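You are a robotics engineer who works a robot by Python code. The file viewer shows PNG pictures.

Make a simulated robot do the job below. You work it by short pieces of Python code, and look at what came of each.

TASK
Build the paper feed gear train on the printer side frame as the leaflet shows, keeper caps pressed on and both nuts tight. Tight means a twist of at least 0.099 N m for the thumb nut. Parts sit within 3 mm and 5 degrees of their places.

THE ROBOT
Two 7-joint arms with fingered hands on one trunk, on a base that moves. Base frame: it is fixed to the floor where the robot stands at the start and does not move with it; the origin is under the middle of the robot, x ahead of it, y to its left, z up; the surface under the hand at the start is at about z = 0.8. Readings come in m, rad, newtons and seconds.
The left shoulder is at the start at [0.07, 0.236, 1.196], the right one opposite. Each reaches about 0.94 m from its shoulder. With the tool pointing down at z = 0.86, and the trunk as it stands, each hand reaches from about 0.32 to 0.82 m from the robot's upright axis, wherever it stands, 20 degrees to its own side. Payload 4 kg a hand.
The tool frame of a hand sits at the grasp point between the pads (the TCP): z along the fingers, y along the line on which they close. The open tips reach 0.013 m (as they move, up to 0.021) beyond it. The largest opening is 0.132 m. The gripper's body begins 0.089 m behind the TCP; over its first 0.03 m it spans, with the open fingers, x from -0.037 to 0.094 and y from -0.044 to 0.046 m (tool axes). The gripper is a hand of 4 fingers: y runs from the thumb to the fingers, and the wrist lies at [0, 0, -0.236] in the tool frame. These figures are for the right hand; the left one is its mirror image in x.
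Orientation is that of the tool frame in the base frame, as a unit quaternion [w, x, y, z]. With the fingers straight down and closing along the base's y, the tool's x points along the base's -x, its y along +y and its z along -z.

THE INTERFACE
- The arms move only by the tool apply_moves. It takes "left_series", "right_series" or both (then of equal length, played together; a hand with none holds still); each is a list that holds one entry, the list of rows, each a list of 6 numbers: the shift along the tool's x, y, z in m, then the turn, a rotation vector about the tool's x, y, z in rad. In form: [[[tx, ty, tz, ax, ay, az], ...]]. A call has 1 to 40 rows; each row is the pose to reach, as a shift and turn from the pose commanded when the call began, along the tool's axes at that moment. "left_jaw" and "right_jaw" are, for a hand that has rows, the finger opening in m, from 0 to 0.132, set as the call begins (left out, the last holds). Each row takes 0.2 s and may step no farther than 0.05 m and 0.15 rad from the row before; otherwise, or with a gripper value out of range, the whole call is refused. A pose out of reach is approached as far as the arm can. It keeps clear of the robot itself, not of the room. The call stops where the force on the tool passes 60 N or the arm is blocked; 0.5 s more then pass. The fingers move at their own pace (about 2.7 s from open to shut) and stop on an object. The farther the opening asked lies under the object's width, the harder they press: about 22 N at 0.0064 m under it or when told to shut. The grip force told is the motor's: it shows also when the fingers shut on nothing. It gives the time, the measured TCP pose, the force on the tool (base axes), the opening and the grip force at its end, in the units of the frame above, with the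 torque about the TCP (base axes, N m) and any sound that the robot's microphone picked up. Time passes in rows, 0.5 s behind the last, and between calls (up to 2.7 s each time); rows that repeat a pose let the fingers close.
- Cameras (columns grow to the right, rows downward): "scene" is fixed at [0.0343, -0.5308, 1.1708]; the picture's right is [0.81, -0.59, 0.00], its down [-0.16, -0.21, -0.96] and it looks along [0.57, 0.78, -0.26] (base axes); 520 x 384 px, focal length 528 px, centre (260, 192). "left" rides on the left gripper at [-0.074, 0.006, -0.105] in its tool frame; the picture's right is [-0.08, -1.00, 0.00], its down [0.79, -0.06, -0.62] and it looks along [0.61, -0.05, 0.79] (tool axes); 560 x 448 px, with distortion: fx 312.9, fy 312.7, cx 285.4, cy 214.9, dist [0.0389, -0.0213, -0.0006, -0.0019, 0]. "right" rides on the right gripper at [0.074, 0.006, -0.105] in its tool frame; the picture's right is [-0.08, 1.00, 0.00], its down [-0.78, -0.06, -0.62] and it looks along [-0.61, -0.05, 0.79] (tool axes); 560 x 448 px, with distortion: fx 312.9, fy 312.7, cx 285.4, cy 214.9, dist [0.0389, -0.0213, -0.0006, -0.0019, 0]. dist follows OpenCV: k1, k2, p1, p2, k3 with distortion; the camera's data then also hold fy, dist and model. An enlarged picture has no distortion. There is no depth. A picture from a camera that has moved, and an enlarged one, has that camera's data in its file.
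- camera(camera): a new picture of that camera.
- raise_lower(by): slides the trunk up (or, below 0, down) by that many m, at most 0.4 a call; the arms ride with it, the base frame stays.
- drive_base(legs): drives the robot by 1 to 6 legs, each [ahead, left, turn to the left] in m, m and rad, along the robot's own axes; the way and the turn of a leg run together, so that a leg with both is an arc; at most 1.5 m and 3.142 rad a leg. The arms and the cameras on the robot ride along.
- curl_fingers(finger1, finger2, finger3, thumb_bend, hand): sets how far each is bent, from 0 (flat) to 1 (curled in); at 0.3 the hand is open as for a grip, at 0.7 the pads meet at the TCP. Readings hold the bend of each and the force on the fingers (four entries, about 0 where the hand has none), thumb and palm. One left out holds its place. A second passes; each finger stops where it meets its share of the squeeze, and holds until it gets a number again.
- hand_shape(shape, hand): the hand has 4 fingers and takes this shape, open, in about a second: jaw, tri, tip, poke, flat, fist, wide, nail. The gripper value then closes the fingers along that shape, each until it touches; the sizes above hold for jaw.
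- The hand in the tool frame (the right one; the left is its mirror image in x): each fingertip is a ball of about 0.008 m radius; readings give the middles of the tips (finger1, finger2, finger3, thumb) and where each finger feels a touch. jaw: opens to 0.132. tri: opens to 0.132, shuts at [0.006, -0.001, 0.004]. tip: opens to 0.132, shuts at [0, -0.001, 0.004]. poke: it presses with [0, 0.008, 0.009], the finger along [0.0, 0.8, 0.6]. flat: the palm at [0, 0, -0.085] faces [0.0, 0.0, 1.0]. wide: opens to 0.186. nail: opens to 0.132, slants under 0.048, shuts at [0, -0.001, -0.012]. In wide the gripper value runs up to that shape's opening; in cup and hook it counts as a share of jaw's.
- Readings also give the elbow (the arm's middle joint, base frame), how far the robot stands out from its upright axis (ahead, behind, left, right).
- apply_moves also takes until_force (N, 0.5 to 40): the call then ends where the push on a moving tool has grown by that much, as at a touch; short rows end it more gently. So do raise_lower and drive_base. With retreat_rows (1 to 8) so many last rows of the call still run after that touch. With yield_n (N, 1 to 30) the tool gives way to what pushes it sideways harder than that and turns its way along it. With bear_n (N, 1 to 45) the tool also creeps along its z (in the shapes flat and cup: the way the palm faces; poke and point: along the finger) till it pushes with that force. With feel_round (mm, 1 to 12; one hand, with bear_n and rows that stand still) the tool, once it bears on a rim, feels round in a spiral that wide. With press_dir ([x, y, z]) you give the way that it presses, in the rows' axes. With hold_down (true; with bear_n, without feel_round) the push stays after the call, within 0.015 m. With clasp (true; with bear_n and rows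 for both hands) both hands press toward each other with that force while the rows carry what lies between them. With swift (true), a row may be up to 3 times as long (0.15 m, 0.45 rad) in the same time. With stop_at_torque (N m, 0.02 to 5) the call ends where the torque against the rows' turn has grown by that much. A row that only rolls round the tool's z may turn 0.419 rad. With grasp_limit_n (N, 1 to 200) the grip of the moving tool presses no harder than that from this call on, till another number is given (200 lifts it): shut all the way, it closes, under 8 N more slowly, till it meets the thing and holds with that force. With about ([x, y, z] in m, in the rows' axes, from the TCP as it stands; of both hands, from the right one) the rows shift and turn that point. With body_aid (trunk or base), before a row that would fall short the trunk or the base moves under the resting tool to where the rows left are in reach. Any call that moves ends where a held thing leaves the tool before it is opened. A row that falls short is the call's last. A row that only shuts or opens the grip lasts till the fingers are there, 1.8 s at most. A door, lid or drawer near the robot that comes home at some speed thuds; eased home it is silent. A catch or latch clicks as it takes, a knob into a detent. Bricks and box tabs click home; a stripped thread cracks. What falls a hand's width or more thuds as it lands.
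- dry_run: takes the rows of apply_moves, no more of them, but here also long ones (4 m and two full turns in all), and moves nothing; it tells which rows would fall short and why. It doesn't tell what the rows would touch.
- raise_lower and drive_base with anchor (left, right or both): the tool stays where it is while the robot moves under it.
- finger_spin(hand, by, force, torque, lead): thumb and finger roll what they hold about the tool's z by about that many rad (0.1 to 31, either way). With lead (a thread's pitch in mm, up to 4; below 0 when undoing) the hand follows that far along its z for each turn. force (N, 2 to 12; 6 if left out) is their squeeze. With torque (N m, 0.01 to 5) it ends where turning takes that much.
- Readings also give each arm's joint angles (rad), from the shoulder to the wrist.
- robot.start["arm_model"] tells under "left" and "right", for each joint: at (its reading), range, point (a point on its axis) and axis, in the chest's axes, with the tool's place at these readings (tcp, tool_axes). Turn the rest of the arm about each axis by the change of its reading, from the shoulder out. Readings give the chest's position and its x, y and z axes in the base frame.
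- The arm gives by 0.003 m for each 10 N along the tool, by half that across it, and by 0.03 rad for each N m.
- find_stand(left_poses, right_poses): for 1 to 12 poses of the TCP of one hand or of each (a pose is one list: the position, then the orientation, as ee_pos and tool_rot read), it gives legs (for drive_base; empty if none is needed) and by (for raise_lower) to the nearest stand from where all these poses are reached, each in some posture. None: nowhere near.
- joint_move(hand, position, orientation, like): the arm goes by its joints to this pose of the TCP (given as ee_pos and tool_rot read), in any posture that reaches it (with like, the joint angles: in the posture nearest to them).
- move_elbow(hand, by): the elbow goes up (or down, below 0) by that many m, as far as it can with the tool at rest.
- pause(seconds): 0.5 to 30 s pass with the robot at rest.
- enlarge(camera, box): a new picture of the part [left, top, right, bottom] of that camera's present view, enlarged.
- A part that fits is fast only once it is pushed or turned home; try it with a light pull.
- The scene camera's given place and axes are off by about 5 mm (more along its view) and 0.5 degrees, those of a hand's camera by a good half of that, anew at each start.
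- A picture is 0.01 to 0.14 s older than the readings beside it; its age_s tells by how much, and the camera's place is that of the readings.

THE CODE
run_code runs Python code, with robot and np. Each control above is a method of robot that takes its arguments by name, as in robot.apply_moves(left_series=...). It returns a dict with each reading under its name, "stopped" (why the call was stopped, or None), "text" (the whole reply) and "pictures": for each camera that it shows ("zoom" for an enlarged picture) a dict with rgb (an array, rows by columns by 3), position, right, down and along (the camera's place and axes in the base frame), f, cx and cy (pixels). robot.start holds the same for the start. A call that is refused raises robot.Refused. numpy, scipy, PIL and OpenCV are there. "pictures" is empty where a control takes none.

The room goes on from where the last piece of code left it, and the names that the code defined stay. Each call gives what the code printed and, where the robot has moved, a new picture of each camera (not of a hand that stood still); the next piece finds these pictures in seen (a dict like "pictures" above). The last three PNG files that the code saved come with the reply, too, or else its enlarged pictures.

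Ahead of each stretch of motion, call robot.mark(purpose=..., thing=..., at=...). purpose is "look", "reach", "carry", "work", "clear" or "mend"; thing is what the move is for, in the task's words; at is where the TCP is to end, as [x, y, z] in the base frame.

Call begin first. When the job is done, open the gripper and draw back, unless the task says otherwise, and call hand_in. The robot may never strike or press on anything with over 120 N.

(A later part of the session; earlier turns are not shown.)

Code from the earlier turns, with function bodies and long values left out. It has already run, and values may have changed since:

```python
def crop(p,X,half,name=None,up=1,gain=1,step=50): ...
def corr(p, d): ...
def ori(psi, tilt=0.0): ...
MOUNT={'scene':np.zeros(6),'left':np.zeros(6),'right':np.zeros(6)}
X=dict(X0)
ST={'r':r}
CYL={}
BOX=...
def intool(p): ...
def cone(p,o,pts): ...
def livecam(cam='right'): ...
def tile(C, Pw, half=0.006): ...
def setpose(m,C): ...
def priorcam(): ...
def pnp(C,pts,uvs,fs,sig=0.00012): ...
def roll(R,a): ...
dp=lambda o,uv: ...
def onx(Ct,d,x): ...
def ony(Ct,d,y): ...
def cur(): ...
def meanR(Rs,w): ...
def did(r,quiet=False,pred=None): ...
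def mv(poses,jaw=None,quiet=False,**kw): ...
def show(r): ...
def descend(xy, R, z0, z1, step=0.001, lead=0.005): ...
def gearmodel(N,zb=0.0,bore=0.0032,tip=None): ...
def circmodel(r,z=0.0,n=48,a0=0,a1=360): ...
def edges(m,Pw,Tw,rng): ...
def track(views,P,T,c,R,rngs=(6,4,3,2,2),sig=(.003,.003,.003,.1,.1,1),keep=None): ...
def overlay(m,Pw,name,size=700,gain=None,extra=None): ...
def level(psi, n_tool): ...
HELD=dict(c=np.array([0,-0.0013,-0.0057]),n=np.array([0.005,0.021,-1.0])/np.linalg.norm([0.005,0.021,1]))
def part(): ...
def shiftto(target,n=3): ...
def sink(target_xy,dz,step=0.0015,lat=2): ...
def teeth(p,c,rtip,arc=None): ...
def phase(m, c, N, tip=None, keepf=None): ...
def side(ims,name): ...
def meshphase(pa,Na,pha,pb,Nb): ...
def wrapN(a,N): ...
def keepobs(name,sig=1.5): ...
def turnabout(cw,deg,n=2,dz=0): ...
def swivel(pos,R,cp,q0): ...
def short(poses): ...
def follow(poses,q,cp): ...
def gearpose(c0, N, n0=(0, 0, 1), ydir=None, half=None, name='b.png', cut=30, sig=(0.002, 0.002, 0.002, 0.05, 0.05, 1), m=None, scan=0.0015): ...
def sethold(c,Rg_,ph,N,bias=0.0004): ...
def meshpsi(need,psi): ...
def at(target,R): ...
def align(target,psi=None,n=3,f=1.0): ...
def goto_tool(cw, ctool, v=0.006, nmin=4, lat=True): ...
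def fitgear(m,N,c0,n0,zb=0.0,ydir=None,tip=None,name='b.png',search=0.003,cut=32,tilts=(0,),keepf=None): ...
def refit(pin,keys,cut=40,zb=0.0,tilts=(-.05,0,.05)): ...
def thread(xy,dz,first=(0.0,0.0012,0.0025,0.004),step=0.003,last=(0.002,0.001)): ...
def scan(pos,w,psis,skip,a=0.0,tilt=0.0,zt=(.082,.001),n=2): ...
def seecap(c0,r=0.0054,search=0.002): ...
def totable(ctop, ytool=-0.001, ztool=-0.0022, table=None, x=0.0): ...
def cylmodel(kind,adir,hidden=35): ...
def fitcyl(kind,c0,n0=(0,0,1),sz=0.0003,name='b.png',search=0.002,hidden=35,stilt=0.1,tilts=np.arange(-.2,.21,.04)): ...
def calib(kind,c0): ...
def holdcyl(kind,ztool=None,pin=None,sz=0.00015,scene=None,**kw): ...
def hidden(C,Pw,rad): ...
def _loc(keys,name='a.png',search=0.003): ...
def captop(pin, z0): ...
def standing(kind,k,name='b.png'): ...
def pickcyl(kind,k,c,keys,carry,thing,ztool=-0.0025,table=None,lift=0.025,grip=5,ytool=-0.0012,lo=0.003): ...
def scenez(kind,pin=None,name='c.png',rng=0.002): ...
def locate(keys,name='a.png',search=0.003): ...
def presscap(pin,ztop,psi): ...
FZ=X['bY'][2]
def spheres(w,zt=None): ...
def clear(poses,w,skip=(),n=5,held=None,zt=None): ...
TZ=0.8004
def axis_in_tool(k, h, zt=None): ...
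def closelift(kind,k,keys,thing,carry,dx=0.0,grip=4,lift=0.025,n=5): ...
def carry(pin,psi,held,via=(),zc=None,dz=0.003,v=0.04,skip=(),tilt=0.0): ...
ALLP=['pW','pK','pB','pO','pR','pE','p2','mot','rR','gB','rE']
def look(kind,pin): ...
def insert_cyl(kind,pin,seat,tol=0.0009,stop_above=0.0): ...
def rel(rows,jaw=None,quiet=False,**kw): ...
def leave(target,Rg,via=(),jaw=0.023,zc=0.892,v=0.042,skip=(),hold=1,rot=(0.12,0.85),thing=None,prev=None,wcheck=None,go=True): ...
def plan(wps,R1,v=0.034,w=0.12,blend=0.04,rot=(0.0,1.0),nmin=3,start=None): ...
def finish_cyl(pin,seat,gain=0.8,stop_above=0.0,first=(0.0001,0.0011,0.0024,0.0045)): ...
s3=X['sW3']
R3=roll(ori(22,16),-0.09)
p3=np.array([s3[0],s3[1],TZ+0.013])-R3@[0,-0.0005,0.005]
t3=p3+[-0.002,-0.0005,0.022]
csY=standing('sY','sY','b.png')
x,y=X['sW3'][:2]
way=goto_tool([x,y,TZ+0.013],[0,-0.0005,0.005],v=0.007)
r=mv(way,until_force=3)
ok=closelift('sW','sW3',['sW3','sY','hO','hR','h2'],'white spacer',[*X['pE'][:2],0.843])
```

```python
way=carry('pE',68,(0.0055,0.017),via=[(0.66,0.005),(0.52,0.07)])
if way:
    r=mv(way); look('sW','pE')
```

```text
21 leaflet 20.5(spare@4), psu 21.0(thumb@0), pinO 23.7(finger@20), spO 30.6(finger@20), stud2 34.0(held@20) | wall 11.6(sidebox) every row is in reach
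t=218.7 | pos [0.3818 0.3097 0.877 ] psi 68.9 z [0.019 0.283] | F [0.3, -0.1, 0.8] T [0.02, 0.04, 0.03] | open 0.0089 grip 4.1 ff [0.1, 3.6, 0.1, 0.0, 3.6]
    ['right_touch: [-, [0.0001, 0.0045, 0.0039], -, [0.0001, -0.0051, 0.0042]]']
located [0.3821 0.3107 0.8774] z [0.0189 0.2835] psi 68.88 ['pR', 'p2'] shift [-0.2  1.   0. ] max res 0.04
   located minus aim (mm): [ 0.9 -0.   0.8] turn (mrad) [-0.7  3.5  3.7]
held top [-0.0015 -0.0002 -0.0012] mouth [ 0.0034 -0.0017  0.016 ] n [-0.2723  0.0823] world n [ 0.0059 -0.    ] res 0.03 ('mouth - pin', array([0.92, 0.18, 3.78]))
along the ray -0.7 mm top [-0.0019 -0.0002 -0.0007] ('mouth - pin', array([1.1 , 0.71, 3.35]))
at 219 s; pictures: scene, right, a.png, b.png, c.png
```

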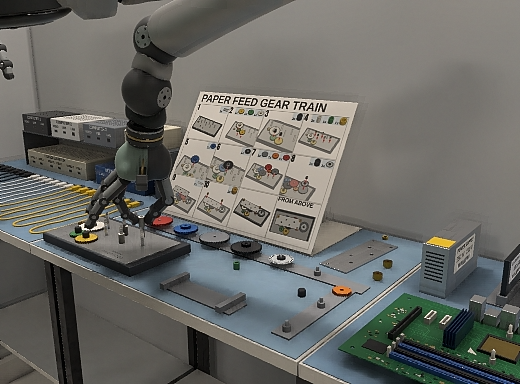

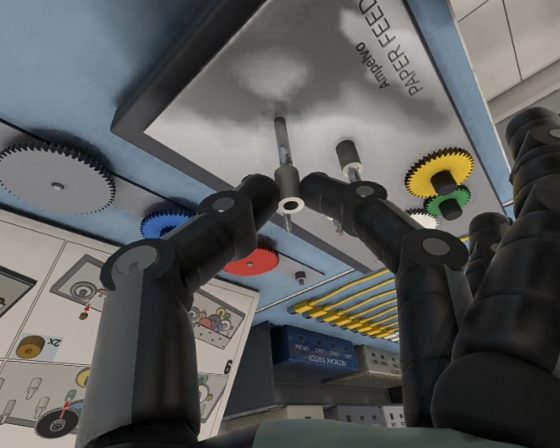

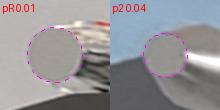

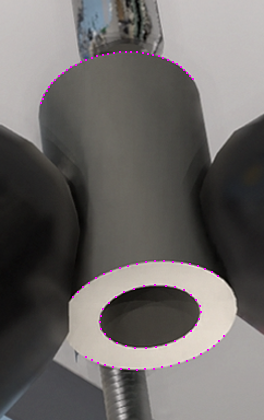

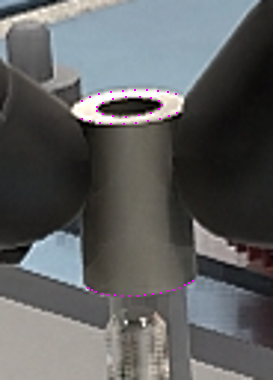

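```python
ALLP[:]=['pO','pR','pE','p2','rE','rR','pK']
look('sW','pE')
ok=insert_cyl('sW','pE',FZ)
```

```text
located [0.3809 0.3103 0.8789] z [0.0167 0.2841] psi 68.82 ['p2', 'rE'] shift [ 1.   1.1 -1.6] max res 0.16
   located minus aim (mm): [-0.3 -0.5  2.2] turn (mrad) [-0.   6.1  2.6]
held top [-0.0015 -0.0002 -0.0012] mouth [ 0.0034 -0.0017  0.0161] n [-0.273   0.0831] world n [0.008  0.0002] res 0.04 ('mouth - pin', array([-0.32, -0.21,  5.2 ]))
along the ray -2.0 mm top [-0.0027 -0.0003  0.0004] ('mouth - pin', array([0.2 , 1.29, 3.97]))
located [0.3817 0.3086 0.8743] z [0.0181 0.2829] psi 68.88 ['pR', 'p2', 'rE'] shift [-0.3  0.2 -0.3] max res 0.06
   located minus aim (mm): [ 1.  -0.4 -1.5] turn (mrad) [-1.3 -1.7  1.2]
held top [-0.0015 -0.0002 -0.0012] mouth [ 0.0034 -0.0017  0.0161] n [-0.2726  0.0827] world n [0.0064 0.001 ] res 0.06 ('mouth - pin', array([ 0.47, -1.89,  0.65]))
along the ray 0.0 mm top [-0.0015 -0.0002 -0.0012] ('mouth - pin', array([ 0.47, -1.89,  0.65]))
still off
at 220 s; pictures: scene, a.png, b.png, c.png
```

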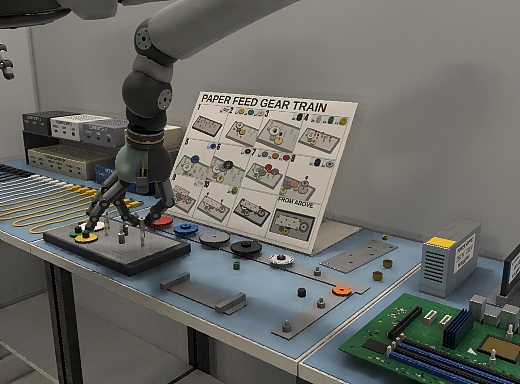

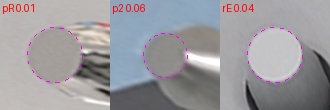

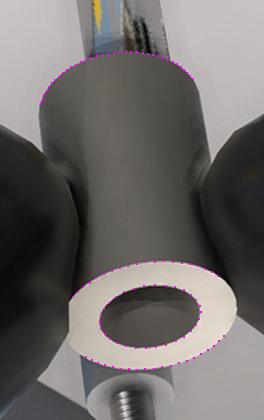

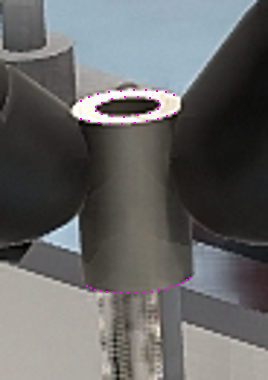

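```python
finish_cyl('pE',FZ,gain=0.85,stop_above=0.0003)
```

```text
t=222.9 | pos [0.3818 0.3108 0.8416] psi 69.0 z [0.018 0.285] | F [-0.2, -0.6, -0.5] T [-0.02, -0.02, 0.01] | open 0.0089 grip 3.6 ff [0.0, 3.8, 0.0, 0.1, 3.6]
    ['right_touch: [-, [0.0003, 0.0055, 0.0039], -, [-0.0003, -0.0061, 0.004]]']
located [0.3815 0.3103 0.8413] z [0.0173 0.2833] psi 68.91 ['pR', 'p2', 'rE', 'rR'] shift [-0.1  0.4 -0.7] max res 0.09
   located minus aim (mm): [ 0.2  0.1 -0. ] turn (mrad) [0.4 0.7 0.6]
mouth - pin [  0.2  -0.2 -32.3] above seat 0.3
at 223 s; pictures: scene, right, a.png, c.png
```

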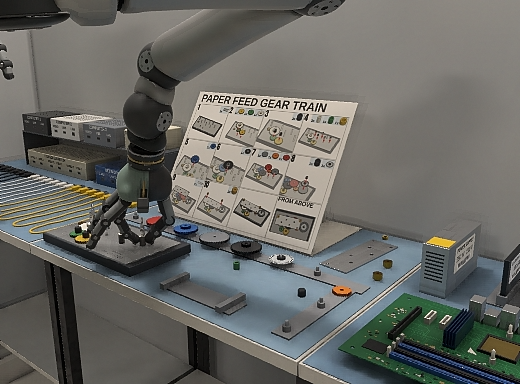

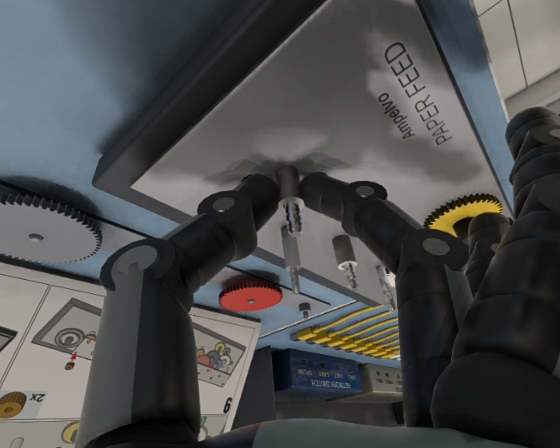

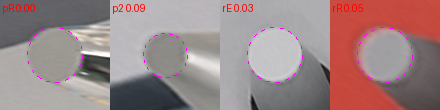

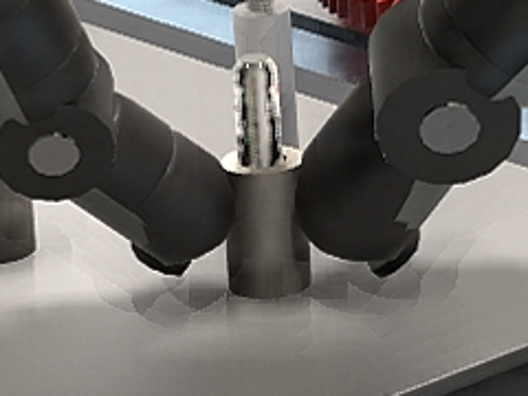

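```python
CYL['spE']=[X['pE'][0],X['pE'][1],0.0055,FZ+0.018]
sh0=ST['shape']; ST['shape']='nail'
def best(pin,z,w,skip,psis,a=-0.035,tilt=0,n=3,zt=(.082,.001)):
    for psi in psis:
        R=roll(ori(psi,tilt),a); p=np.array([*X[pin][:2],z])-R@[0,-0.0015,-0.003]
        print('  %d:'%psi,clear([(p,R)],w,skip=skip,zt=zt,n=n))
print('K'); best('pK',FZ,0.019,['pinK','frame','framebase'],range(-20,200,10))
ST['shape']=sh0
```

```text
K
  -20: post1 -12.3(spare@0), pinB -10.4(finger@0), stud1 -9.8(spare@0)
  -10: mot -6.0(spare@0), white -5.7(spare@0), pinW -4.1(spare@0)
  0: mot -8.0(spare@0), white -5.7(spare@0), pinO -2.3(thumb@0)
  10: post1 -13.8(spare@0), stud1 -11.3(spare@0), pinW -5.0(finger@0)
  20: white -5.7(spare@0), mot -3.9(spare@0), pinW -1.1(finger@0)
  30: mot -9.8(spare@0), white -5.7(spare@0), pinW -4.1(spare@0)
  40: spR -8.1(thumb@0), pinR -5.7(thumb@0), white -5.5(spare@0)
  50: spR -13.8(thumb@0), pinR -11.3(thumb@0), capG -0.5(finger@0)
  60: spR -13.9(thumb@0), pinR -11.3(thumb@0), yellow -3.0(finger@0)
  70: spR -8.2(thumb@0), pinR -5.6(thumb@0), yellow -5.1(finger@0)
  80: yellow -6.2(finger@0), capY -5.7(finger@0), spR -2.4(thumb@0)
  90: capY -7.5(finger@0), yellow -6.4(finger@0), pinY -2.8(finger@0)
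  100: capY -7.1(finger@0), yellow -6.4(finger@0), pinY -2.5(finger@0)
  110: yellow -6.1(finger@0), capY -4.8(finger@0), pinY 0.7(finger@0)
  120: yellow -4.9(finger@0), capY 1.1(finger@0), pinY 5.6(finger@0)
  130: yellow -2.6(finger@0), pinB 1.1(thumb@0), capY 7.0(finger@0)
  140: pinB -5.4(thumb@0), yellow 0.2(finger@0), white 6.8(thumb@0)
  150: pinB -12.0(thumb@0), white 2.2(thumb@0), yellow 3.3(finger@0)
  160: pinB -12.4(thumb@0), pinO -1.6(spare@0), white -1.3(thumb@0)
  170: pinB -5.9(thumb@0), pinO -3.6(spare@0), white -3.1(thumb@0)
  180: spE -5.9(spare@0), pinE -4.1(spare@0), white -3.5(thumb@0)
  190: spE -7.6(spare@0), pinE -6.3(spare@0), pinO -5.1(finger@0)
at 223 s; pictures: none, as the robot has not moved
```

```python
ST['shape']='nail'
for h in (0.004,0.008,0.012,0.016):
    print('K',h); best('pK',FZ+h,0.017,['pinK','frame','framebase'],(25,30,35,115,120,125,130))
ST['shape']=sh0
```

```text
K 0.004
  25: mot -10.6(spare@0), white -4.6(spare@0), pinW -2.2(spare@0)
  30: mot -9.8(spare@0), white -4.1(spare@0), pinW -3.5(spare@0)
  35: spR -5.1(thumb@0), pinR -3.0(thumb@0), mot -2.8(spare@0)
  115: yellow -1.8(finger@0), capY 0.0(finger@0), pinY 5.1(finger@0)
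  120: yellow -1.3(finger@0), capY 2.4(finger@0), pinB 7.2(thumb@0)
  125: yellow -0.7(finger@0), pinB 4.0(thumb@0), capY 4.8(finger@0)
  130: yellow 0.1(finger@0), pinB 0.9(thumb@0), capY 7.4(finger@0)
K 0.008
  25: mot -8.0(spare@0), white -4.0(spare@0), pinW -0.3(spare@0)
  30: mot -8.0(spare@0), white -3.6(spare@0), spR -1.7(thumb@0)
  35: spR -4.1(thumb@0), pinR -3.0(thumb@0), mot -2.8(spare@0)
  115: yellow 2.0(finger@0), capY 2.0(finger@0), pinY 7.5(finger@0)
  120: yellow 2.3(finger@0), capY 4.0(finger@0), pinB 7.2(thumb@0)
  125: yellow 2.7(finger@0), pinB 4.0(thumb@0), capY 6.2(finger@0)
  130: pinB 0.9(thumb@0), yellow 3.3(finger@0), capY 8.6(finger@0)
K 0.012
  25: mot -4.0(spare@0), white -1.1(spare@0), spR 2.4(thumb@0)
  30: mot -4.0(spare@0), white -0.8(spare@0), pinR 0.0(thumb@0)
  35: pinR -3.0(thumb@0), spR -1.7(thumb@0), mot -1.5(spare@0)
  115: capY 4.8(finger@0), yellow 5.9(finger@0), pinB 10.0(thumb@0)
  120: yellow 6.1(finger@0), capY 6.5(finger@0), pinB 7.2(thumb@0)
  125: pinB 4.0(thumb@0), yellow 6.4(finger@0), capY 8.4(finger@0)
  130: pinB 0.9(thumb@0), yellow 6.9(finger@0), capY 10.4(finger@0)
K 0.016
  25: mot -0.0(spare@0), white 2.6(spare@0), pinR 2.8(thumb@0)
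  30: mot -0.0(spare@0), pinR 0.0(thumb@0), white 2.8(spare@0)
  35: pinR -3.0(thumb@0), spR 1.5(thumb@0), mot 1.5(spare@0)
  115: capY 7.9(finger@0), yellow 9.8(finger@0), pinB 10.0(thumb@0)
  120: pinB 7.2(thumb@0), capY 9.2(finger@0), yellow 10.0(finger@0)
  125: pinB 4.0(thumb@0), yellow 10.3(finger@0), capY 10.6(finger@0)
  130: pinB 0.9(thumb@0), yellow 10.6(finger@0), capY 12.2(finger@0)
at 223 s; pictures: none, as the robot has not moved
```

```python
ST['shape']='nail'
X['sY']=csY
for tilt in (0,8,12,15):
  for psi in (5,15,25,35):
   for a in (-0.035,-0.1):
    R=roll(ori(psi,tilt),a); p=np.array([*X['sY'][:2],TZ])-R@[0,-0.0015,-0.003]
    print(tilt,psi,a,clear([(p,R)],0.021,skip=['sY','sW3','sW2'],zt=(.082,.001),n=3))
ST['shape']=sh0
```

```text
0 5 -0.035 stand -13.7(spare@0), plate 11.3(thumb@0), leaflet 15.2(wrist@0) | wall -27.7(sidebox)
0 5 -0.1 stand -8.2(spare@0), plate 10.1(thumb@0), leaflet 29.0(wrist@0) | wall -26.4(sidebox)
0 15 -0.035 stand -13.7(spare@0), plate 12.8(finger@0), leaflet 15.6(wrist@0) | wall -28.8(sidebox)
0 15 -0.1 stand -8.2(spare@0), plate 13.1(finger@0), leaflet 30.2(wrist@0) | wall -28.7(sidebox)
0 25 -0.035 stand -13.7(spare@0), plate 9.5(finger@0), leaflet 15.9(wrist@0) | wall -28.6(sidebox)
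0 25 -0.1 stand -8.2(spare@0), plate 9.9(finger@0), leaflet 30.8(wrist@0) | wall -30.1(sidebox)
0 35 -0.035 stand -13.7(spare@0), plate 6.3(finger@0), leaflet 15.9(wrist@0) | wall -28.0(wrist)
0 35 -0.1 stand -8.2(spare@0), plate 6.8(finger@0), leaflet 30.9(wrist@0) | wall -33.2(wrist)
8 5 -0.035 stand -16.9(spare@0), leaflet 6.2(wrist@0), plate 9.4(thumb@0) | wall -18.0(spare)
8 5 -0.1 stand -11.6(spare@0), plate 8.3(thumb@0), leaflet 21.1(wrist@0) | wall -16.9(spare)
8 15 -0.035 stand -16.9(spare@0), plate 11.8(finger@0), leaflet 11.9(wrist@0) | wall -12.7(sidebox)
8 15 -0.1 stand -11.6(spare@0), plate 11.9(finger@0), leaflet 27.0(wrist@0) | wall -12.8(sidebox)
8 25 -0.035 stand -16.9(spare@0), plate 8.4(finger@0), leaflet 17.4(wrist@0) | wall -12.8(sidebox)
8 25 -0.1 stand -11.6(spare@0), plate 8.7(finger@0), leaflet 32.2(wrist@0) | wall -14.1(sidebox)
8 35 -0.035 stand -15.1(spare@0), plate 5.0(finger@0), leaflet 22.5(wrist@0) | wall -12.0(sidebox)
8 35 -0.1 stand -11.6(spare@0), plate 5.8(finger@0), leaflet 36.8(wrist@0) | wall -14.5(sidebox)
12 5 -0.035 stand -18.5(spare@0), leaflet 4.3(wrist@0), plate 8.4(thumb@0) | wall -17.0(spare)
12 5 -0.1 stand -13.2(spare@0), plate 7.4(thumb@0), leaflet 19.3(wrist@0) | wall -15.5(spare)
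12 15 -0.035 stand -18.5(spare@0), plate 11.2(finger@0), leaflet 12.7(wrist@0) | wall -4.5(sidebox)
12 15 -0.1 stand -13.2(spare@0), plate 11.3(finger@0), leaflet 27.6(wrist@0) | wall -4.6(sidebox)
12 25 -0.035 stand -18.5(spare@0), plate 7.9(finger@0), leaflet 20.7(wrist@0) | wall -4.7(sidebox)
12 25 -0.1 stand -13.2(spare@0), plate 8.1(finger@0), leaflet 35.3(wrist@0) | wall -6.0(sidebox)
12 35 -0.035 stand -15.2(spare@0), plate 4.3(finger@0), leaflet 28.3(wrist@0) | wall -4.2(sidebox)
12 35 -0.1 stand -13.2(spare@0), plate 5.0(finger@0), leaflet 42.3(wrist@0) | wall -6.8(sidebox)
15 5 -0.035 stand -19.7(spare@0), leaflet 4.4(wrist@0), plate 7.6(thumb@0) | wall -16.1(spare)
15 5 -0.1 stand -14.5(spare@0), plate 6.8(thumb@0), leaflet 19.1(wrist@0) | wall -14.6(spare)
15 15 -0.035 stand -19.7(spare@0), plate 10.8(finger@0), leaflet 14.4(wrist@0) | wall -1.8(spare)
15 15 -0.1 stand -14.5(spare@0), plate 10.8(finger@0), leaflet 29.0(wrist@0) | wall -0.4(spare)
15 25 -0.035 stand -19.7(spare@0), plate 7.5(finger@0), leaflet 24.1(wrist@0) | wall 1.5(sidebox)
15 25 -0.1 stand -14.5(spare@0), plate 7.6(finger@0), leaflet 38.2(wrist@0) | wall 0.1(sidebox)
15 35 -0.035 stand -15.4(spare@0), plate 3.7(finger@0), leaflet 33.2(wrist@0) | wall 1.6(sidebox)
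15 35 -0.1 stand -14.5(spare@0), plate 4.4(finger@0), leaflet 46.7(wrist@0) | wall -1.0(sidebox)
at 223 s; pictures: none, as the robot has not moved
```

```python
ST['shape']='nail'
print('sG'); best('sG',TZ,0.021,['sG'],range(10,140,10),zt=(.101,-.0105))
for h in (0.008,0.012,0.016):
  for tilt,a in ((18,-0.1),):
    print('B',h,tilt); best('pB',FZ+h,0.017,['pinB','frame','framebase'],range(0,200,15),a=a,tilt=tilt)
ST['shape']=sh0
```

```text
sG
  10: grey -7.5(spare@0), framebase -5.2(spare@0), frame 8.9(spare@0)
  20: framebase -1.1(spare@0), grey 8.0(spare@0), frame 12.9(spare@0)
  30: framebase -6.1(spare@0), frame 11.9(spare@0), enc 17.2(thumb@0)
  40: framebase -3.9(spare@0), frame 10.1(spare@0), enc 11.7(thumb@0)
  50: framebase 1.4(spare@0), enc 7.4(thumb@0), bar1 13.8(spare@0)
  60: bar1 0.5(spare@0), strip3 0.7(spare@0), enc 4.8(thumb@0)
  70: bar1 -9.9(spare@0), strip3 0.2(spare@0), enc 4.5(thumb@0)
  80: strip3 0.2(spare@0), bar1 1.8(spare@0), strip1 4.3(thumb@0)
  90: bar1 -1.2(spare@0), strip3 0.2(spare@0), strip1 3.0(thumb@0)
  100: bar1 -8.7(spare@0), black -0.3(thumb@0), strip3 0.2(spare@0)
  110: black -5.8(thumb@0), strip3 0.2(spare@0), strip1 2.6(thumb@0)
  120: black -9.8(thumb@0), strip3 0.2(spare@0), strip1 3.2(thumb@0)
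  130: black -11.7(thumb@0), strip3 0.2(spare@0), strip1 4.6(thumb@0)
B 0.008 18
  0: pinK -3.8(thumb@0), white 2.4(finger@0), stud1 3.4(finger@0)
  15: pinR -2.3(thumb@0), stud1 -2.0(spare@0), spR 0.8(thumb@0)
  30: pinW -6.9(finger@0), pinR -4.3(thumb@0), whiteS -0.5(finger@0)
  45: pinW -9.2(finger@0), whiteS -1.0(finger@0), white 2.4(finger@0)
  60: pinW -1.6(finger@0), whiteS 0.3(finger@0), white 2.4(finger@0)
  75: green 0.8(spare@0), white 2.4(finger@0), capG 2.7(spare@0)
  90: yellow -0.7(spare@0), capY 0.5(spare@0), white 2.4(finger@0)
  105: yellow -8.2(spare@0), capY -3.8(spare@0), pinY 0.2(spare@0)
  120: yellow -3.7(spare@0), pinK 2.1(finger@0), white 4.6(finger@0)
  135: pinK -7.3(finger@0), capY 3.5(spare@0), yellow 6.4(spare@0)
  150: pinK -9.2(finger@0), pinO -8.7(spare@0), spO -3.4(spare@0)
  165: spO -3.8(spare@0), pinO -1.2(spare@0), pinR -1.2(spare@0)
  180: stud2 -9.8(spare@0), post2 -6.5(spare@0), pinO -2.0(spare@0)
  195: spO -3.3(spare@0), stud1 -1.1(thumb@0), pinO -0.9(spare@0)
B 0.012 18
  0: pinK -3.7(thumb@0), stud1 5.7(finger@0), white 6.4(finger@0)
  15: pinR -0.9(thumb@0), stud1 -0.9(spare@0), pinW 1.1(finger@0)
  30: pinW -6.9(finger@0), pinR -1.4(thumb@0), stud1 1.8(spare@0)
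  45: pinW -9.2(finger@0), whiteS 2.1(finger@0), white 6.4(finger@0)
  60: pinW -1.6(finger@0), whiteS 3.1(finger@0), capG 6.3(spare@0)
  75: green 4.4(spare@0), capG 4.8(spare@0), whiteS 5.5(finger@0)
  90: yellow 2.7(spare@0), capY 3.8(spare@0), white 6.4(finger@0)
  105: yellow -4.2(spare@0), capY -3.2(spare@0), pinY 2.0(spare@0)
  120: yellow -2.3(spare@0), pinK 2.1(finger@0), capY 7.4(spare@0)
  135: pinK -7.3(finger@0), capY 6.8(spare@0), white 9.5(thumb@0)
  150: pinK -9.2(finger@0), pinO -5.2(spare@0), spO -3.4(spare@0)
  165: spO -3.8(spare@0), pinO -1.2(spare@0), pinK 0.1(finger@0)
  180: stud2 -9.8(spare@0), post2 -3.8(spare@0), pinO 1.7(spare@0)
  195: spO -1.0(spare@0), pinO -0.9(spare@0), stud1 -0.2(thumb@0)
B 0.016 18
  0: pinK -3.1(thumb@0), stud1 7.8(finger@0), pinR 8.0(thumb@0)
  15: pinR 0.1(thumb@0), pinW 1.1(finger@0), stud1 1.5(spare@0)
  30: pinW -6.5(finger@0), pinR 0.2(thumb@0), stud1 3.8(spare@0)
  45: pinW -8.6(finger@0), whiteS 5.7(finger@0), pinR 8.3(thumb@0)
  60: pinW -1.6(finger@0), whiteS 6.4(finger@0), capG 9.4(spare@0)
  75: capG 6.0(spare@0), pinW 6.2(finger@0), green 6.3(spare@0)
  90: yellow 4.7(spare@0), capY 6.8(spare@0), green 10.3(spare@0)
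  105: capY -0.9(spare@0), yellow -0.2(spare@0), pinY 4.7(spare@0)
  120: yellow 0.9(spare@0), pinK 2.8(finger@0), capY 8.4(spare@0)
  135: pinK -5.3(finger@0), capY 9.2(spare@0), white 12.4(thumb@0)
  150: pinK -6.2(finger@0), spO -2.0(spare@0), pinO -1.4(spare@0)
  165: spO -3.8(spare@0), pinO -1.2(spare@0), pinK 0.9(finger@0)
  180: stud2 -7.3(spare@0), post2 -3.2(spare@0), pinO 3.6(spare@0)
  195: pinO -0.9(spare@0), post2 1.3(spare@0), stud1 1.4(thumb@0)
at 223 s; pictures: none, as the robot has not moved
```

```python
ST['shape']='nail'
print('sG'); best('sG',TZ,0.021,['sG'],(52,54,56,58),zt=(.082,.001),n=4)
print('sG'); best('sG',TZ,0.021,['sG'],(52,54,56,58),a=-0.06,zt=(.101,-.0105),n=4)
ST['shape']=sh0
```

```text
sG
  52: framebase 2.8(spare@0), bar1 6.5(spare@0), enc 6.7(thumb@0), strip3 10.8(spare@0)
  54: bar1 4.2(spare@0), framebase 4.4(spare@0), enc 6.1(thumb@0), strip3 7.6(spare@0)
  56: bar1 2.2(spare@0), strip3 4.7(spare@0), enc 5.6(thumb@0), framebase 6.0(spare@0)
  58: bar1 -0.1(spare@0), strip3 2.3(spare@0), enc 5.2(thumb@0), framebase 7.8(spare@0)
sG
  52: framebase 3.1(spare@0), enc 6.1(thumb@0), bar1 11.5(spare@0), strip3 11.9(spare@0)
  54: framebase 4.6(spare@0), enc 5.5(thumb@0), bar1 8.8(spare@0), strip3 9.0(spare@0)
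  56: enc 5.0(thumb@0), bar1 6.2(spare@0), framebase 6.3(spare@0), strip3 6.4(spare@0)
  58: bar1 3.9(spare@0), strip3 4.3(spare@0), enc 4.6(thumb@0), framebase 8.0(spare@0)
at 223 s; pictures: none, as the robot has not moved
```

```python
p,R=cur(); sg=X['sG']
Rg=roll(ori(55),-0.04)
mid=np.array([p[0]+0.022,p[1]-0.028,0.897])
way=[(p,R)]+plan([np.r_[p[:2],0.885],mid],roll(ori(64,7),-0.06),v=0.03,w=0.1,rot=(0.4,1.0),blend=0.02)
print(len(way),clear(way,0.023,skip=['spE','pinE','frame','framebase'],zt=(.092,-.004)),short(way))
robot.mark(purpose='clear',thing='white spacer',at=list(map(float,mid)))
r=mv(way,jaw=0.023,grasp_limit_n=200)
tg=np.array([sg[0],sg[1],TZ+0.028])
robot.mark(purpose='reach',thing='green spacer',at=[float(sg[0]),float(sg[1]),0.798])
did(robot.hand_shape(shape='nail',hand='right')); ST['shape']='nail'
way=plan([np.array([sg[0]-0.004,sg[1]+0.005,0.893]),tg],Rg,v=0.028,w=0.1,rot=(0.0,0.7),blend=0.05,nmin=11)
print(len(way),clear(way,0.021,zt=None),short(way))
r=mv(way,jaw=0.021,grasp_limit_n=200)
locate(['gK','rN','rE','r1','gB','sG']); print(standing('sG','sG'))
```

```text
6 spO 12.6(finger@0), pinO 14.5(finger@0), yellow 25.8(spare@0), capY 27.6(spare@0), pinY 33.0(spare@0) every row is in reach
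t=225.8 | pos [0.4026 0.2822 0.8967] psi 64.4 z [0.003 0.134] | F [0.5, -0.3, -0.5] T [-0.02, 0.0, -0.01] | open 0.0232 grip 0.2 ff [0.0, 0.1, 0.1, 0.1, 0.1]
t=226.7 | pos [0.4026 0.2822 0.8966] psi 64.4 z [0.003 0.134] | F [0.1, -0.6, -0.6] T [0.03, 0.03, 0.0] | open 0.124 grip 0.1 ff [0.0, 0.0, 0.0, 0.1, 0.0]
11 framebase 17.1(spare@10), sG 20.6(finger@10), enc 24.9(thumb@10), frame 26.0(spare@10), bar1 28.2(spare@10) every row is in reach
t=229.5 | pos [0.4901 0.1702 0.8283] psi 54.9 z [-0.031  0.025] | F [0.8, 0.4, 0.7] T [-0.02, 0.02, -0.01] | open 0.023 grip 1.6 ff [0.1, 0.1, 0.0, 0.0, 0.0]
located [0.4895 0.1701 0.8277] z [-0.0321  0.0248] psi 54.99 ['gK', 'rN', 'rE', 'sG'] shift [ 0.5 -0.5 -0.5] max res 0.06
   located minus aim (mm): [-1.2 -0.7 -0.7] turn (mrad) [ 1.8 -0.7 -0.2]
sG at [0.4906 0.1707 0.8126] moved [-0.1 -0.2  0.2] res 0.03
[0.4906 0.1707 0.8126]
at 230 s; pictures: scene, right, a.png, b.png
```

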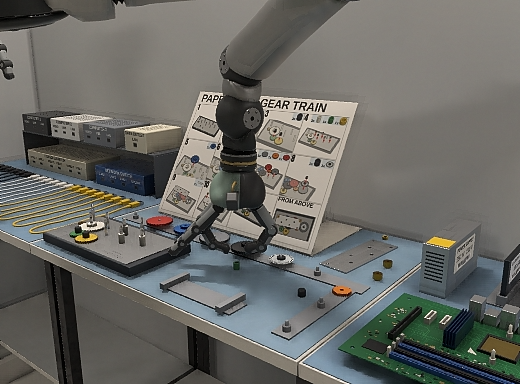

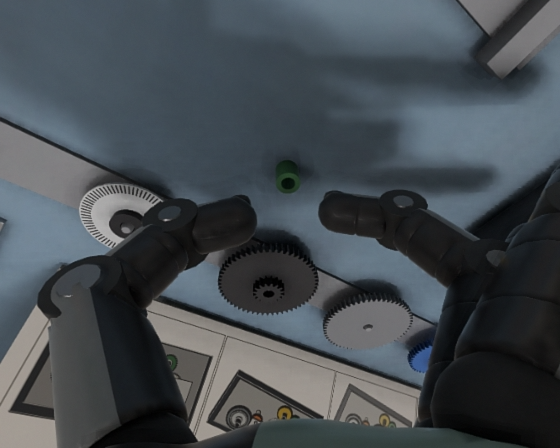

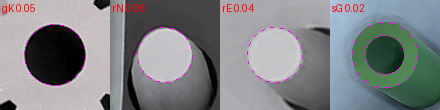

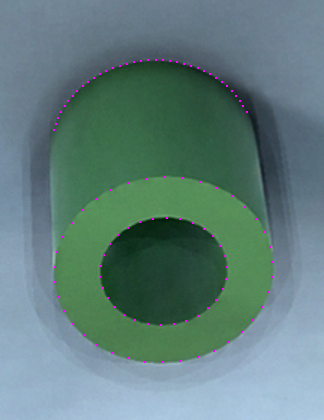

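```python
cG=standing('sG','sG',None)
ok=pickcyl('sG','sG',cG,['gK','rN','rE','sG'],[*X['pK'][:2],0.832],'green spacer',lift=0.028)
print(ok)
```

```text
sG at [0.4906 0.1707 0.8126] moved [-0.1 -0.2  0.2] res 0.02
t=232.6 | pos [0.4907 0.1711 0.7978] psi 54.9 z [-0.032  0.026] | F [0.7, 0.6, 2.6] T [0.02, -0.01, 0.0] | open 0.0208 grip 0.0 ff [0.1, 0.1, 0.0, 0.0, 1.1]
    ['right_touch: [-, -, -, [0.0001, -0.0204, -0.0033]]', "stopped in row 12 (right hand): the force on the tool changed by as much as was asked; the commanded pose now lies on the row's line, as far along as the tool got"]
located [0.4908 0.1716 0.7976] z [-0.0319  0.0252] psi 55.03 ['gK', 'rE', 'sG'] shift [0.7 0.2 0.1] max res 0.07
sG at [0.4906 0.1707 0.8126] moved [ 0. -0. -0.] res 0.02
axis in tool [ 0.0008  0.0001 -0.0108] table -0.0027899397929620484
t=234.7 | pos [0.4888 0.1732 0.7984] psi 55.0 z [-0.039  0.032] | F [-1.3, 0.2, 2.8] T [0.17, 0.24, 0.04] | open 0.0064 grip 5.0 ff [1.6, 4.3, 1.3, 0.0, 4.2]
    ['right_mean force: [-0.84, 0.51, 1.99]', 'right_touch: [[0.0229, 0.0909, 0.0031], [0.0003, 0.0046, -0.0113], [-0.0222, 0.0915, 0.0029], [0.0, -0.007, -0.0118]]']
t=236.7 | pos [0.4908 0.1712 0.8252] psi 55.0 z [-0.03   0.027] | F [0.0, -0.1, -0.4] T [-0.03, 0.02, -0.02] | open 0.0064 grip 4.6 ff [0.1, 4.2, 0.0, 0.0, 4.2]
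    ['right_touch: [-, [-0.0002, 0.0037, -0.0112], -, [0.0003, -0.0074, -0.012]]']
located [0.4906 0.1711 0.8252] z [-0.0314  0.026 ] psi 55.01 ['gK', 'rN', 'rE', 'sG'] shift [-0.7  0.1 -0.8] max res 0.09
   located minus aim (mm): [ 0.8 -0.8 -0.7] turn (mrad) [-4.  -5.8 -0.4]
held top [ 0.0004 -0.0012 -0.0152] mouth [ 0.0004 -0.0021 -0.0032] n [0.0043 0.0728] world n [-0.0308  0.0123] res 0.05 
True
at 237 s; pictures: scene, right, a.png, b.png, c.png
```

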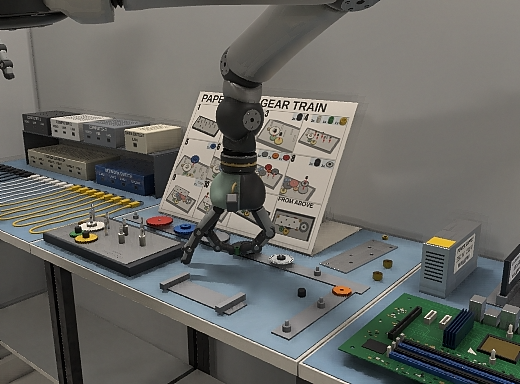

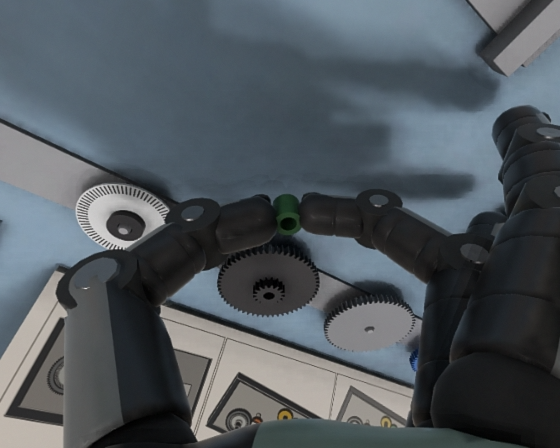

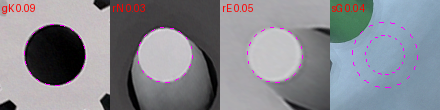

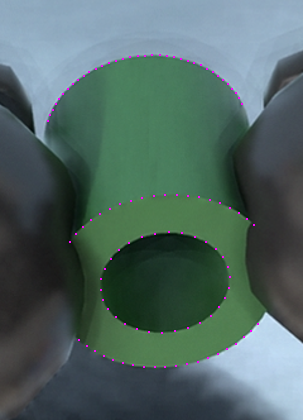

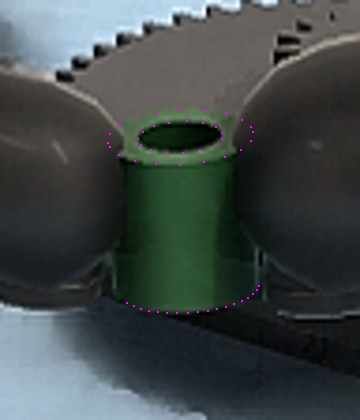

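```python
ALLP[:]=['pW','pK','pB','pO','pR','pE','p2','mot','rR','gB']
for h in (0.006,0.008,0.010):
  for psi in (114,118,122):
    Rp=level(psi,HELD['n']); p=at([*X['pK'][:2],FZ+h],Rp); print(h,psi,clear([(p,Rp)],0.017,skip=['pinK'],zt=(.082,.001),n=3))
way=carry('pK',120,(0.0055,-0.003),zc=0.882)
if way:
    r=mv(way); look('sG','pK')
```

```text
0.006 114 yellow 0.4(finger@0), capY 0.7(finger@0), frame 2.8(thumb@0)
0.006 118 yellow 0.6(finger@0), capY 2.3(finger@0), frame 2.8(thumb@0)
0.006 122 yellow 0.9(finger@0), frame 2.8(thumb@0), capY 4.0(finger@0)
0.008 114 capY 2.0(finger@0), yellow 2.3(finger@0), frame 4.8(thumb@0)
0.008 118 yellow 2.5(finger@0), capY 3.4(finger@0), frame 4.8(thumb@0)
0.008 122 yellow 2.7(finger@0), frame 4.8(thumb@0), capY 5.0(finger@0)
0.01 114 capY 3.5(finger@0), yellow 4.3(finger@0), frame 6.8(thumb@0)
0.01 118 yellow 4.4(finger@0), capY 4.8(finger@0), frame 6.8(thumb@0)
0.01 122 yellow 4.6(finger@0), pinB 5.5(thumb@0), capY 6.2(finger@0)
18 pinB 13.1(thumb@17), bar1 13.3(spare@0), framebase 16.5(spare@0), stud2 20.0(thumb@11), pinR 20.9(thumb@17) every row is in reach
t=241.1 | pos [0.3463 0.403  0.8585] psi 119.7 z [-0.062 -0.043] | F [-0.6, -0.5, -0.2] T [-0.01, -0.03, -0.01] | open 0.0067 grip 5.1 ff [0.1, 5.0, 0.0, 0.1, 5.1]
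    ['right_touch: [-, [0.0005, 0.0043, -0.011], -, [-0.0006, -0.0077, -0.0132]]']
located [0.3461 0.4032 0.8576] z [-0.0616 -0.0436] psi 119.58 ['pW', 'pO', 'pR', 'mot'] shift [0.5 0.5 0.8] max res 0.07
   located minus aim (mm): [-0.8  2.   0.5] turn (mrad) [-3.9  0.4 -6.9]
held top [ 0.0003 -0.0016 -0.0154] mouth [ 0.0003 -0.002  -0.0034] n [0.0068 0.0403] world n [0.03   0.0179] res 0.03 ('mouth - pin', array([-0.87,  2.1 ,  3.75]))
along the ray -0.5 mm top [ 0.     -0.0016 -0.015 ] ('mouth - pin', array([-1.03,  2.37,  3.37]))
at 241 s; pictures: scene, right, a.png, b.png, c.png
```

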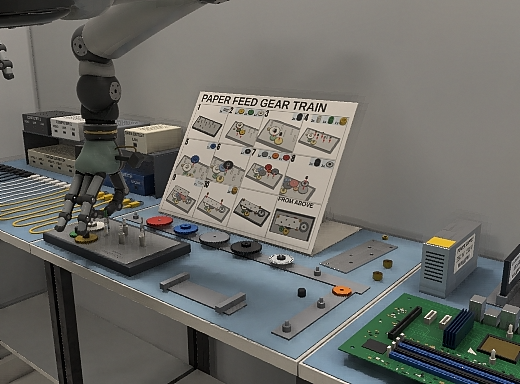

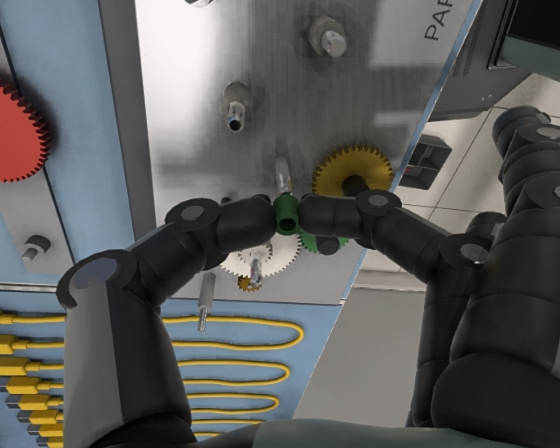

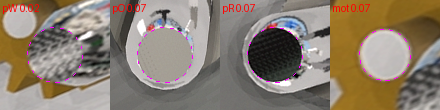

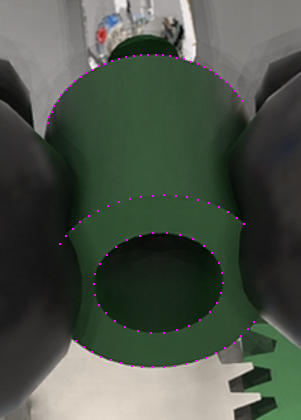

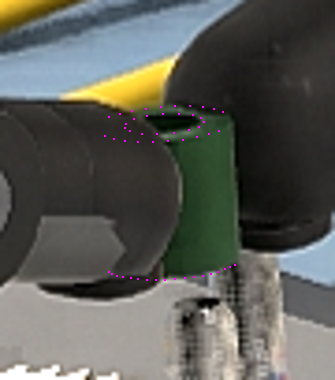

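```python
def insert_cyl(kind,pin,seat,tol=0.0009,stop_above=0.0,gain=0.85):
    t=X[pin]+[0,0,0.0012]; t[:2]+=(part()-X[pin])[:2]*(1-gain)
    r=mv(shiftto(t),quiet=True); look(kind,pin); e=(part()-X[pin])[:2]
    if np.linalg.norm(e)>0.002 or part()[2]<X[pin][2]-0.0003: print('still off'); return False
    finish_cyl(pin,seat,stop_above=stop_above); return True
ok=insert_cyl('sG','pK',FZ,stop_above=0.008)
```

```text
located [0.347  0.401  0.8558] z [-0.0631 -0.0451] psi 120.05 ['pW', 'pO', 'pR', 'mot'] shift [ 1.   0.1 -0.6] max res 0.10
   located minus aim (mm): [ 0.  -0.2  0.4] turn (mrad) [-1.   1.9  8.2]
held top [ 0.0004 -0.0016 -0.0155] mouth [ 0.0003 -0.002  -0.0035] n [0.0069 0.0397] world n [0.0323 0.0193] res 0.02 ('mouth - pin', array([ 0.06, -0.14,  2.02]))
along the ray 0.7 mm top [ 0.0008 -0.0015 -0.016 ] ('mouth - pin', array([ 0.29, -0.52,  2.56]))
t=244.7 | pos [0.3479 0.4031 0.8282] psi 120.1 z [-0.063 -0.045] | F [-0.6, -0.8, 1.0] T [-0.01, -0.02, 0.01] | open 0.0069 grip 5.0 ff [0.0, 5.5, 0.0, 0.0, 4.0]
    ['right_touch: [-, [0.0008, 0.004, -0.0111], -, [-0.0003, -0.007, -0.0118]]']
located [0.347  0.4014 0.8287] z [-0.0623 -0.0452] psi 120.06 ['pW', 'pB', 'pO', 'pR', 'p2', 'mot'] shift [ 1.1  0.6 -0.6] max res 0.13
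   located minus aim (mm): [ 0.2 -0.  -0. ] turn (mrad) [-0.1 -0.8  0.2]
mouth - pin [  0.3  -0.1 -24.6] above seat 8.0
at 245 s; pictures: scene, right, b.png, a.png, c.png
```

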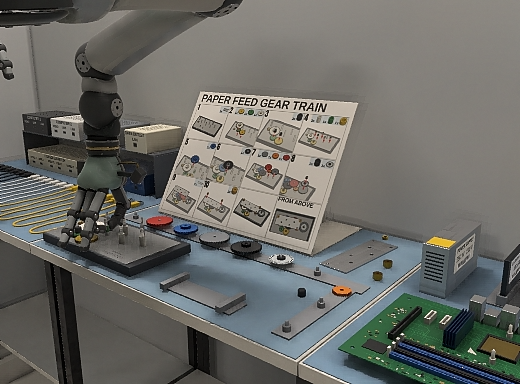

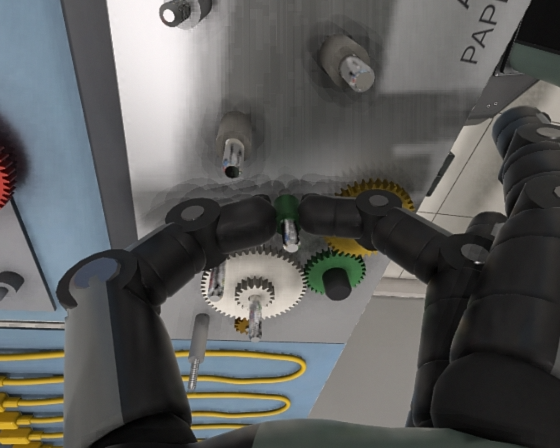

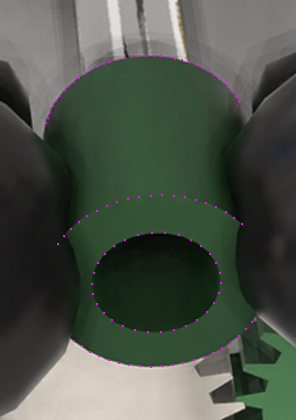

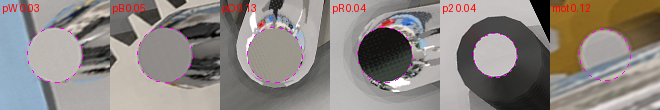

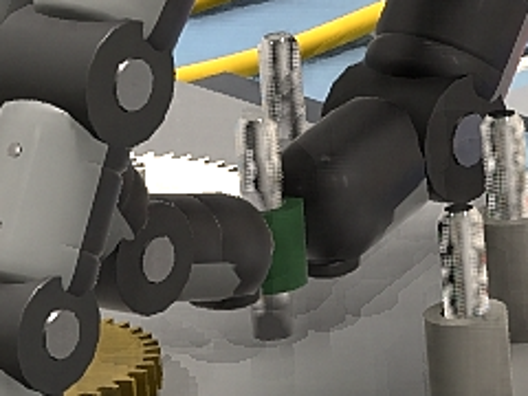

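```python
for tilt in (16,18):
  for psi in (18,22,26,30):
   for a in (-0.12,-0.15):
    R=roll(ori(psi,tilt),a); p=np.array([*X['sY'][:2],TZ+0.0025])-R@[0,-0.0015,-0.003]
    print(tilt,psi,a,clear([(p,R)],0.019,skip=['sY'],zt=None,n=3))
print(BOX['stand'])
C=corr(livecam('scene'),MOUNT['scene']); m=tile(C,np.array([0.79,0.15,0.805]),0.07); crop(m,np.array([0.79,0.15,0.805]),(250,120),'c.png',2.0,1.3,0)
```

```text
16 18 -0.12 stand 2.4(spare@0), plate 10.6(finger@0), leaflet 37.3(wrist@0) | wall 3.0(sidebox)
16 18 -0.15 stand 5.3(spare@0), plate 10.7(finger@0), leaflet 43.9(wrist@0) | wall 2.7(sidebox)
16 22 -0.12 stand 2.4(spare@0), plate 9.5(finger@0), leaflet 41.1(wrist@0) | wall 2.2(sidebox)
16 22 -0.15 stand 5.3(spare@0), plate 9.7(finger@0), leaflet 47.6(wrist@0) | wall 1.7(sidebox)
16 26 -0.12 stand 2.4(spare@0), plate 8.5(finger@0), leaflet 44.8(wrist@0) | wall 1.5(sidebox)
16 26 -0.15 stand 5.3(spare@0), plate 8.6(finger@0), leaflet 51.2(wrist@0) | wall 0.8(sidebox)
16 30 -0.12 stand 2.4(spare@0), plate 7.4(finger@0), leaflet 48.3(wrist@0) | wall 0.9(sidebox)
16 30 -0.15 stand 5.3(spare@0), plate 7.7(finger@0), n2 53.8(cam@0) | wall -0.1(sidebox)
18 18 -0.12 stand 1.4(spare@0), plate 10.3(finger@0), leaflet 39.0(wrist@0) | wall 7.2(sidebox)
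18 18 -0.15 stand 4.3(spare@0), plate 10.4(finger@0), leaflet 45.4(wrist@0) | wall 6.9(sidebox)
18 22 -0.12 stand 1.4(spare@0), plate 9.2(finger@0), leaflet 43.2(wrist@0) | wall 6.4(sidebox)
18 22 -0.15 stand 4.3(spare@0), plate 9.3(finger@0), leaflet 48.4(palm@0) | wall 5.8(sidebox)
18 26 -0.12 stand 1.4(spare@0), plate 8.1(finger@0), leaflet 47.2(wrist@0) | wall 5.6(sidebox)
18 26 -0.15 stand 4.3(spare@0), plate 8.3(finger@0), leaflet 51.2(palm@0) | wall 4.9(sidebox)
18 30 -0.12 stand 1.4(spare@0), plate 7.2(finger@0), leaflet 50.2(palm@0) | wall 4.9(sidebox)
18 30 -0.15 stand 4.3(spare@0), plate 7.4(finger@0), n2 49.6(cam@0) | wall 3.9(sidebox)
[array([0.6694, 0.3529]), array([0.9701, 0.2426]), array([-0.2426,  0.9701]), np.float64(0.09499999999999996), np.float64(0.19999999999999998), 0.805]
at 245 s; pictures: c.png
```

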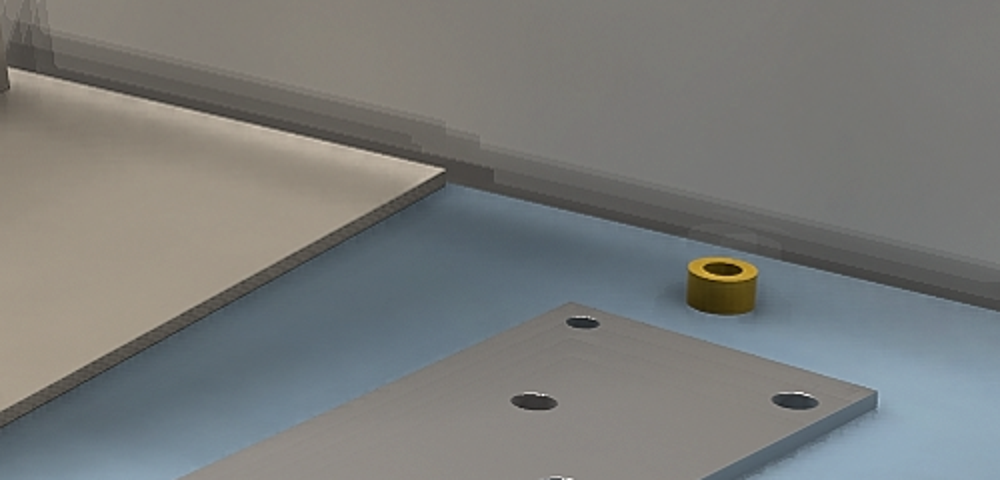

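```python
BOX['stand'][5]=0.8036
CYL['spK']=[X['pK'][0],X['pK'][1],0.0055,FZ+0.012]
RY=roll(ori(20,18),-0.11); BM=np.array([0,-0.0015,-0.011])
pY=np.array([*X['sY'][:2],TZ+0.0105])-RY@BM
print(clear([(pY,RY)],0.02,skip=['sY'],zt=None,n=3))
tY=pY+[-0.002,-0.0005,0.022]
r=leave(tY,RY,via=[(0.43,0.27),(0.53,0.07),(0.66,0.01),(0.76,0.06)],jaw=0.02,zc=0.882,skip=['spK','pinK','frame','framebase'],thing='yellow spacer',prev='green spacer',rot=(0.08,0.85),hold=2,go=False)
```

```text
stand 2.3(spare@0), plate 12.0(finger@0), leaflet 37.5(wrist@0) | wall 4.5(sidebox)
26 yellow 1.7(finger@0), capY 3.5(finger@0), leaflet 4.2(spare@20), pinB 6.7(thumb@2), pinY 8.9(finger@0) | wall 6.6(sidebox) every row is in reach
at 245 s; pictures: scene
```

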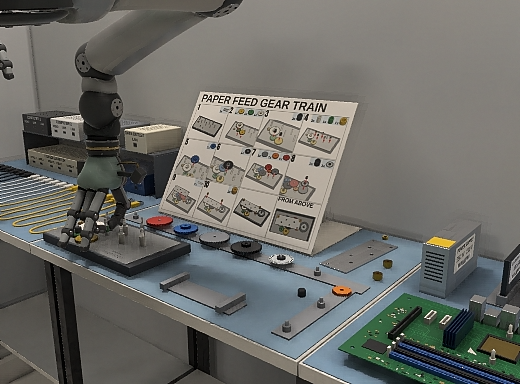

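```python
kw=dict(via=[(0.43,0.27),(0.54,0.06),(0.68,0.003),(0.785,0.045)],jaw=0.017,zc=0.882,skip=['spK','pinK','frame','framebase'],thing='yellow spacer',prev='green spacer',rot=(0.08,0.8),hold=2)
r=leave(tY,RY,go=False,**kw)
```

```text
27 yellow 1.9(finger@0), capY 3.7(finger@0), pinB 6.6(thumb@0), pinY 9.2(finger@0), white 17.0(thumb@0) | wall 6.6(sidebox) every row is in reach
at 245 s; pictures: scene
```

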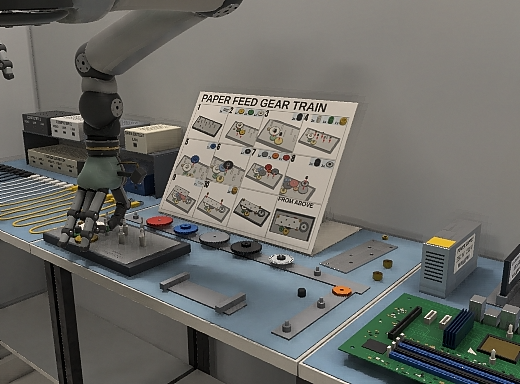

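```python
r=leave(tY,RY,**kw)
locate(['sY','hO','hR','h2','hK'])
cY=standing('sY','sY','b.png'); pt,Rt=cur(); print('ball middle - axis',(pt+Rt@BM-[*cY[:2],TZ])*1000)
C=corr(livecam('scene'),MOUNT['scene']); c_=np.array([0.36,0.38,0.838]); m=tile(C,c_,0.06); crop(m,c_,(300,130),'c.png',1.6,1.4,0)
```

```text
27 yellow 1.9(finger@0), capY 3.7(finger@0), pinB 6.6(thumb@0), pinY 9.2(finger@0), white 17.0(thumb@0) | wall 6.6(sidebox) every row is in reach
t=252.1 | pos [0.8064 0.1173 0.8214] psi 21.7 z [0.252 0.212] | F [-0.6, 0.5, 0.3] T [-0.02, 0.0, 0.0] | open 0.0167 grip 0.1 ff [0.0, 0.0, 0.0, 0.0, 0.0]
located [0.8065 0.1167 0.8222] z [0.2514 0.2114] psi 21.66 ['sY', 'hO', 'h2'] shift [-0.7  0.1 -0.8] max res 0.09
   located minus aim (mm): [ 0.  -2.8 -0.5] turn (mrad) [ 4.8  0.8 -5.3]
sY at [0.8062 0.1164 0.8066] moved [-0.1  0.1  0. ] res 0.02
ball middle - axis [-1.9258 -3.4211 32.0185]
at 252 s; pictures: scene, right, a.png, b.png, c.png
```

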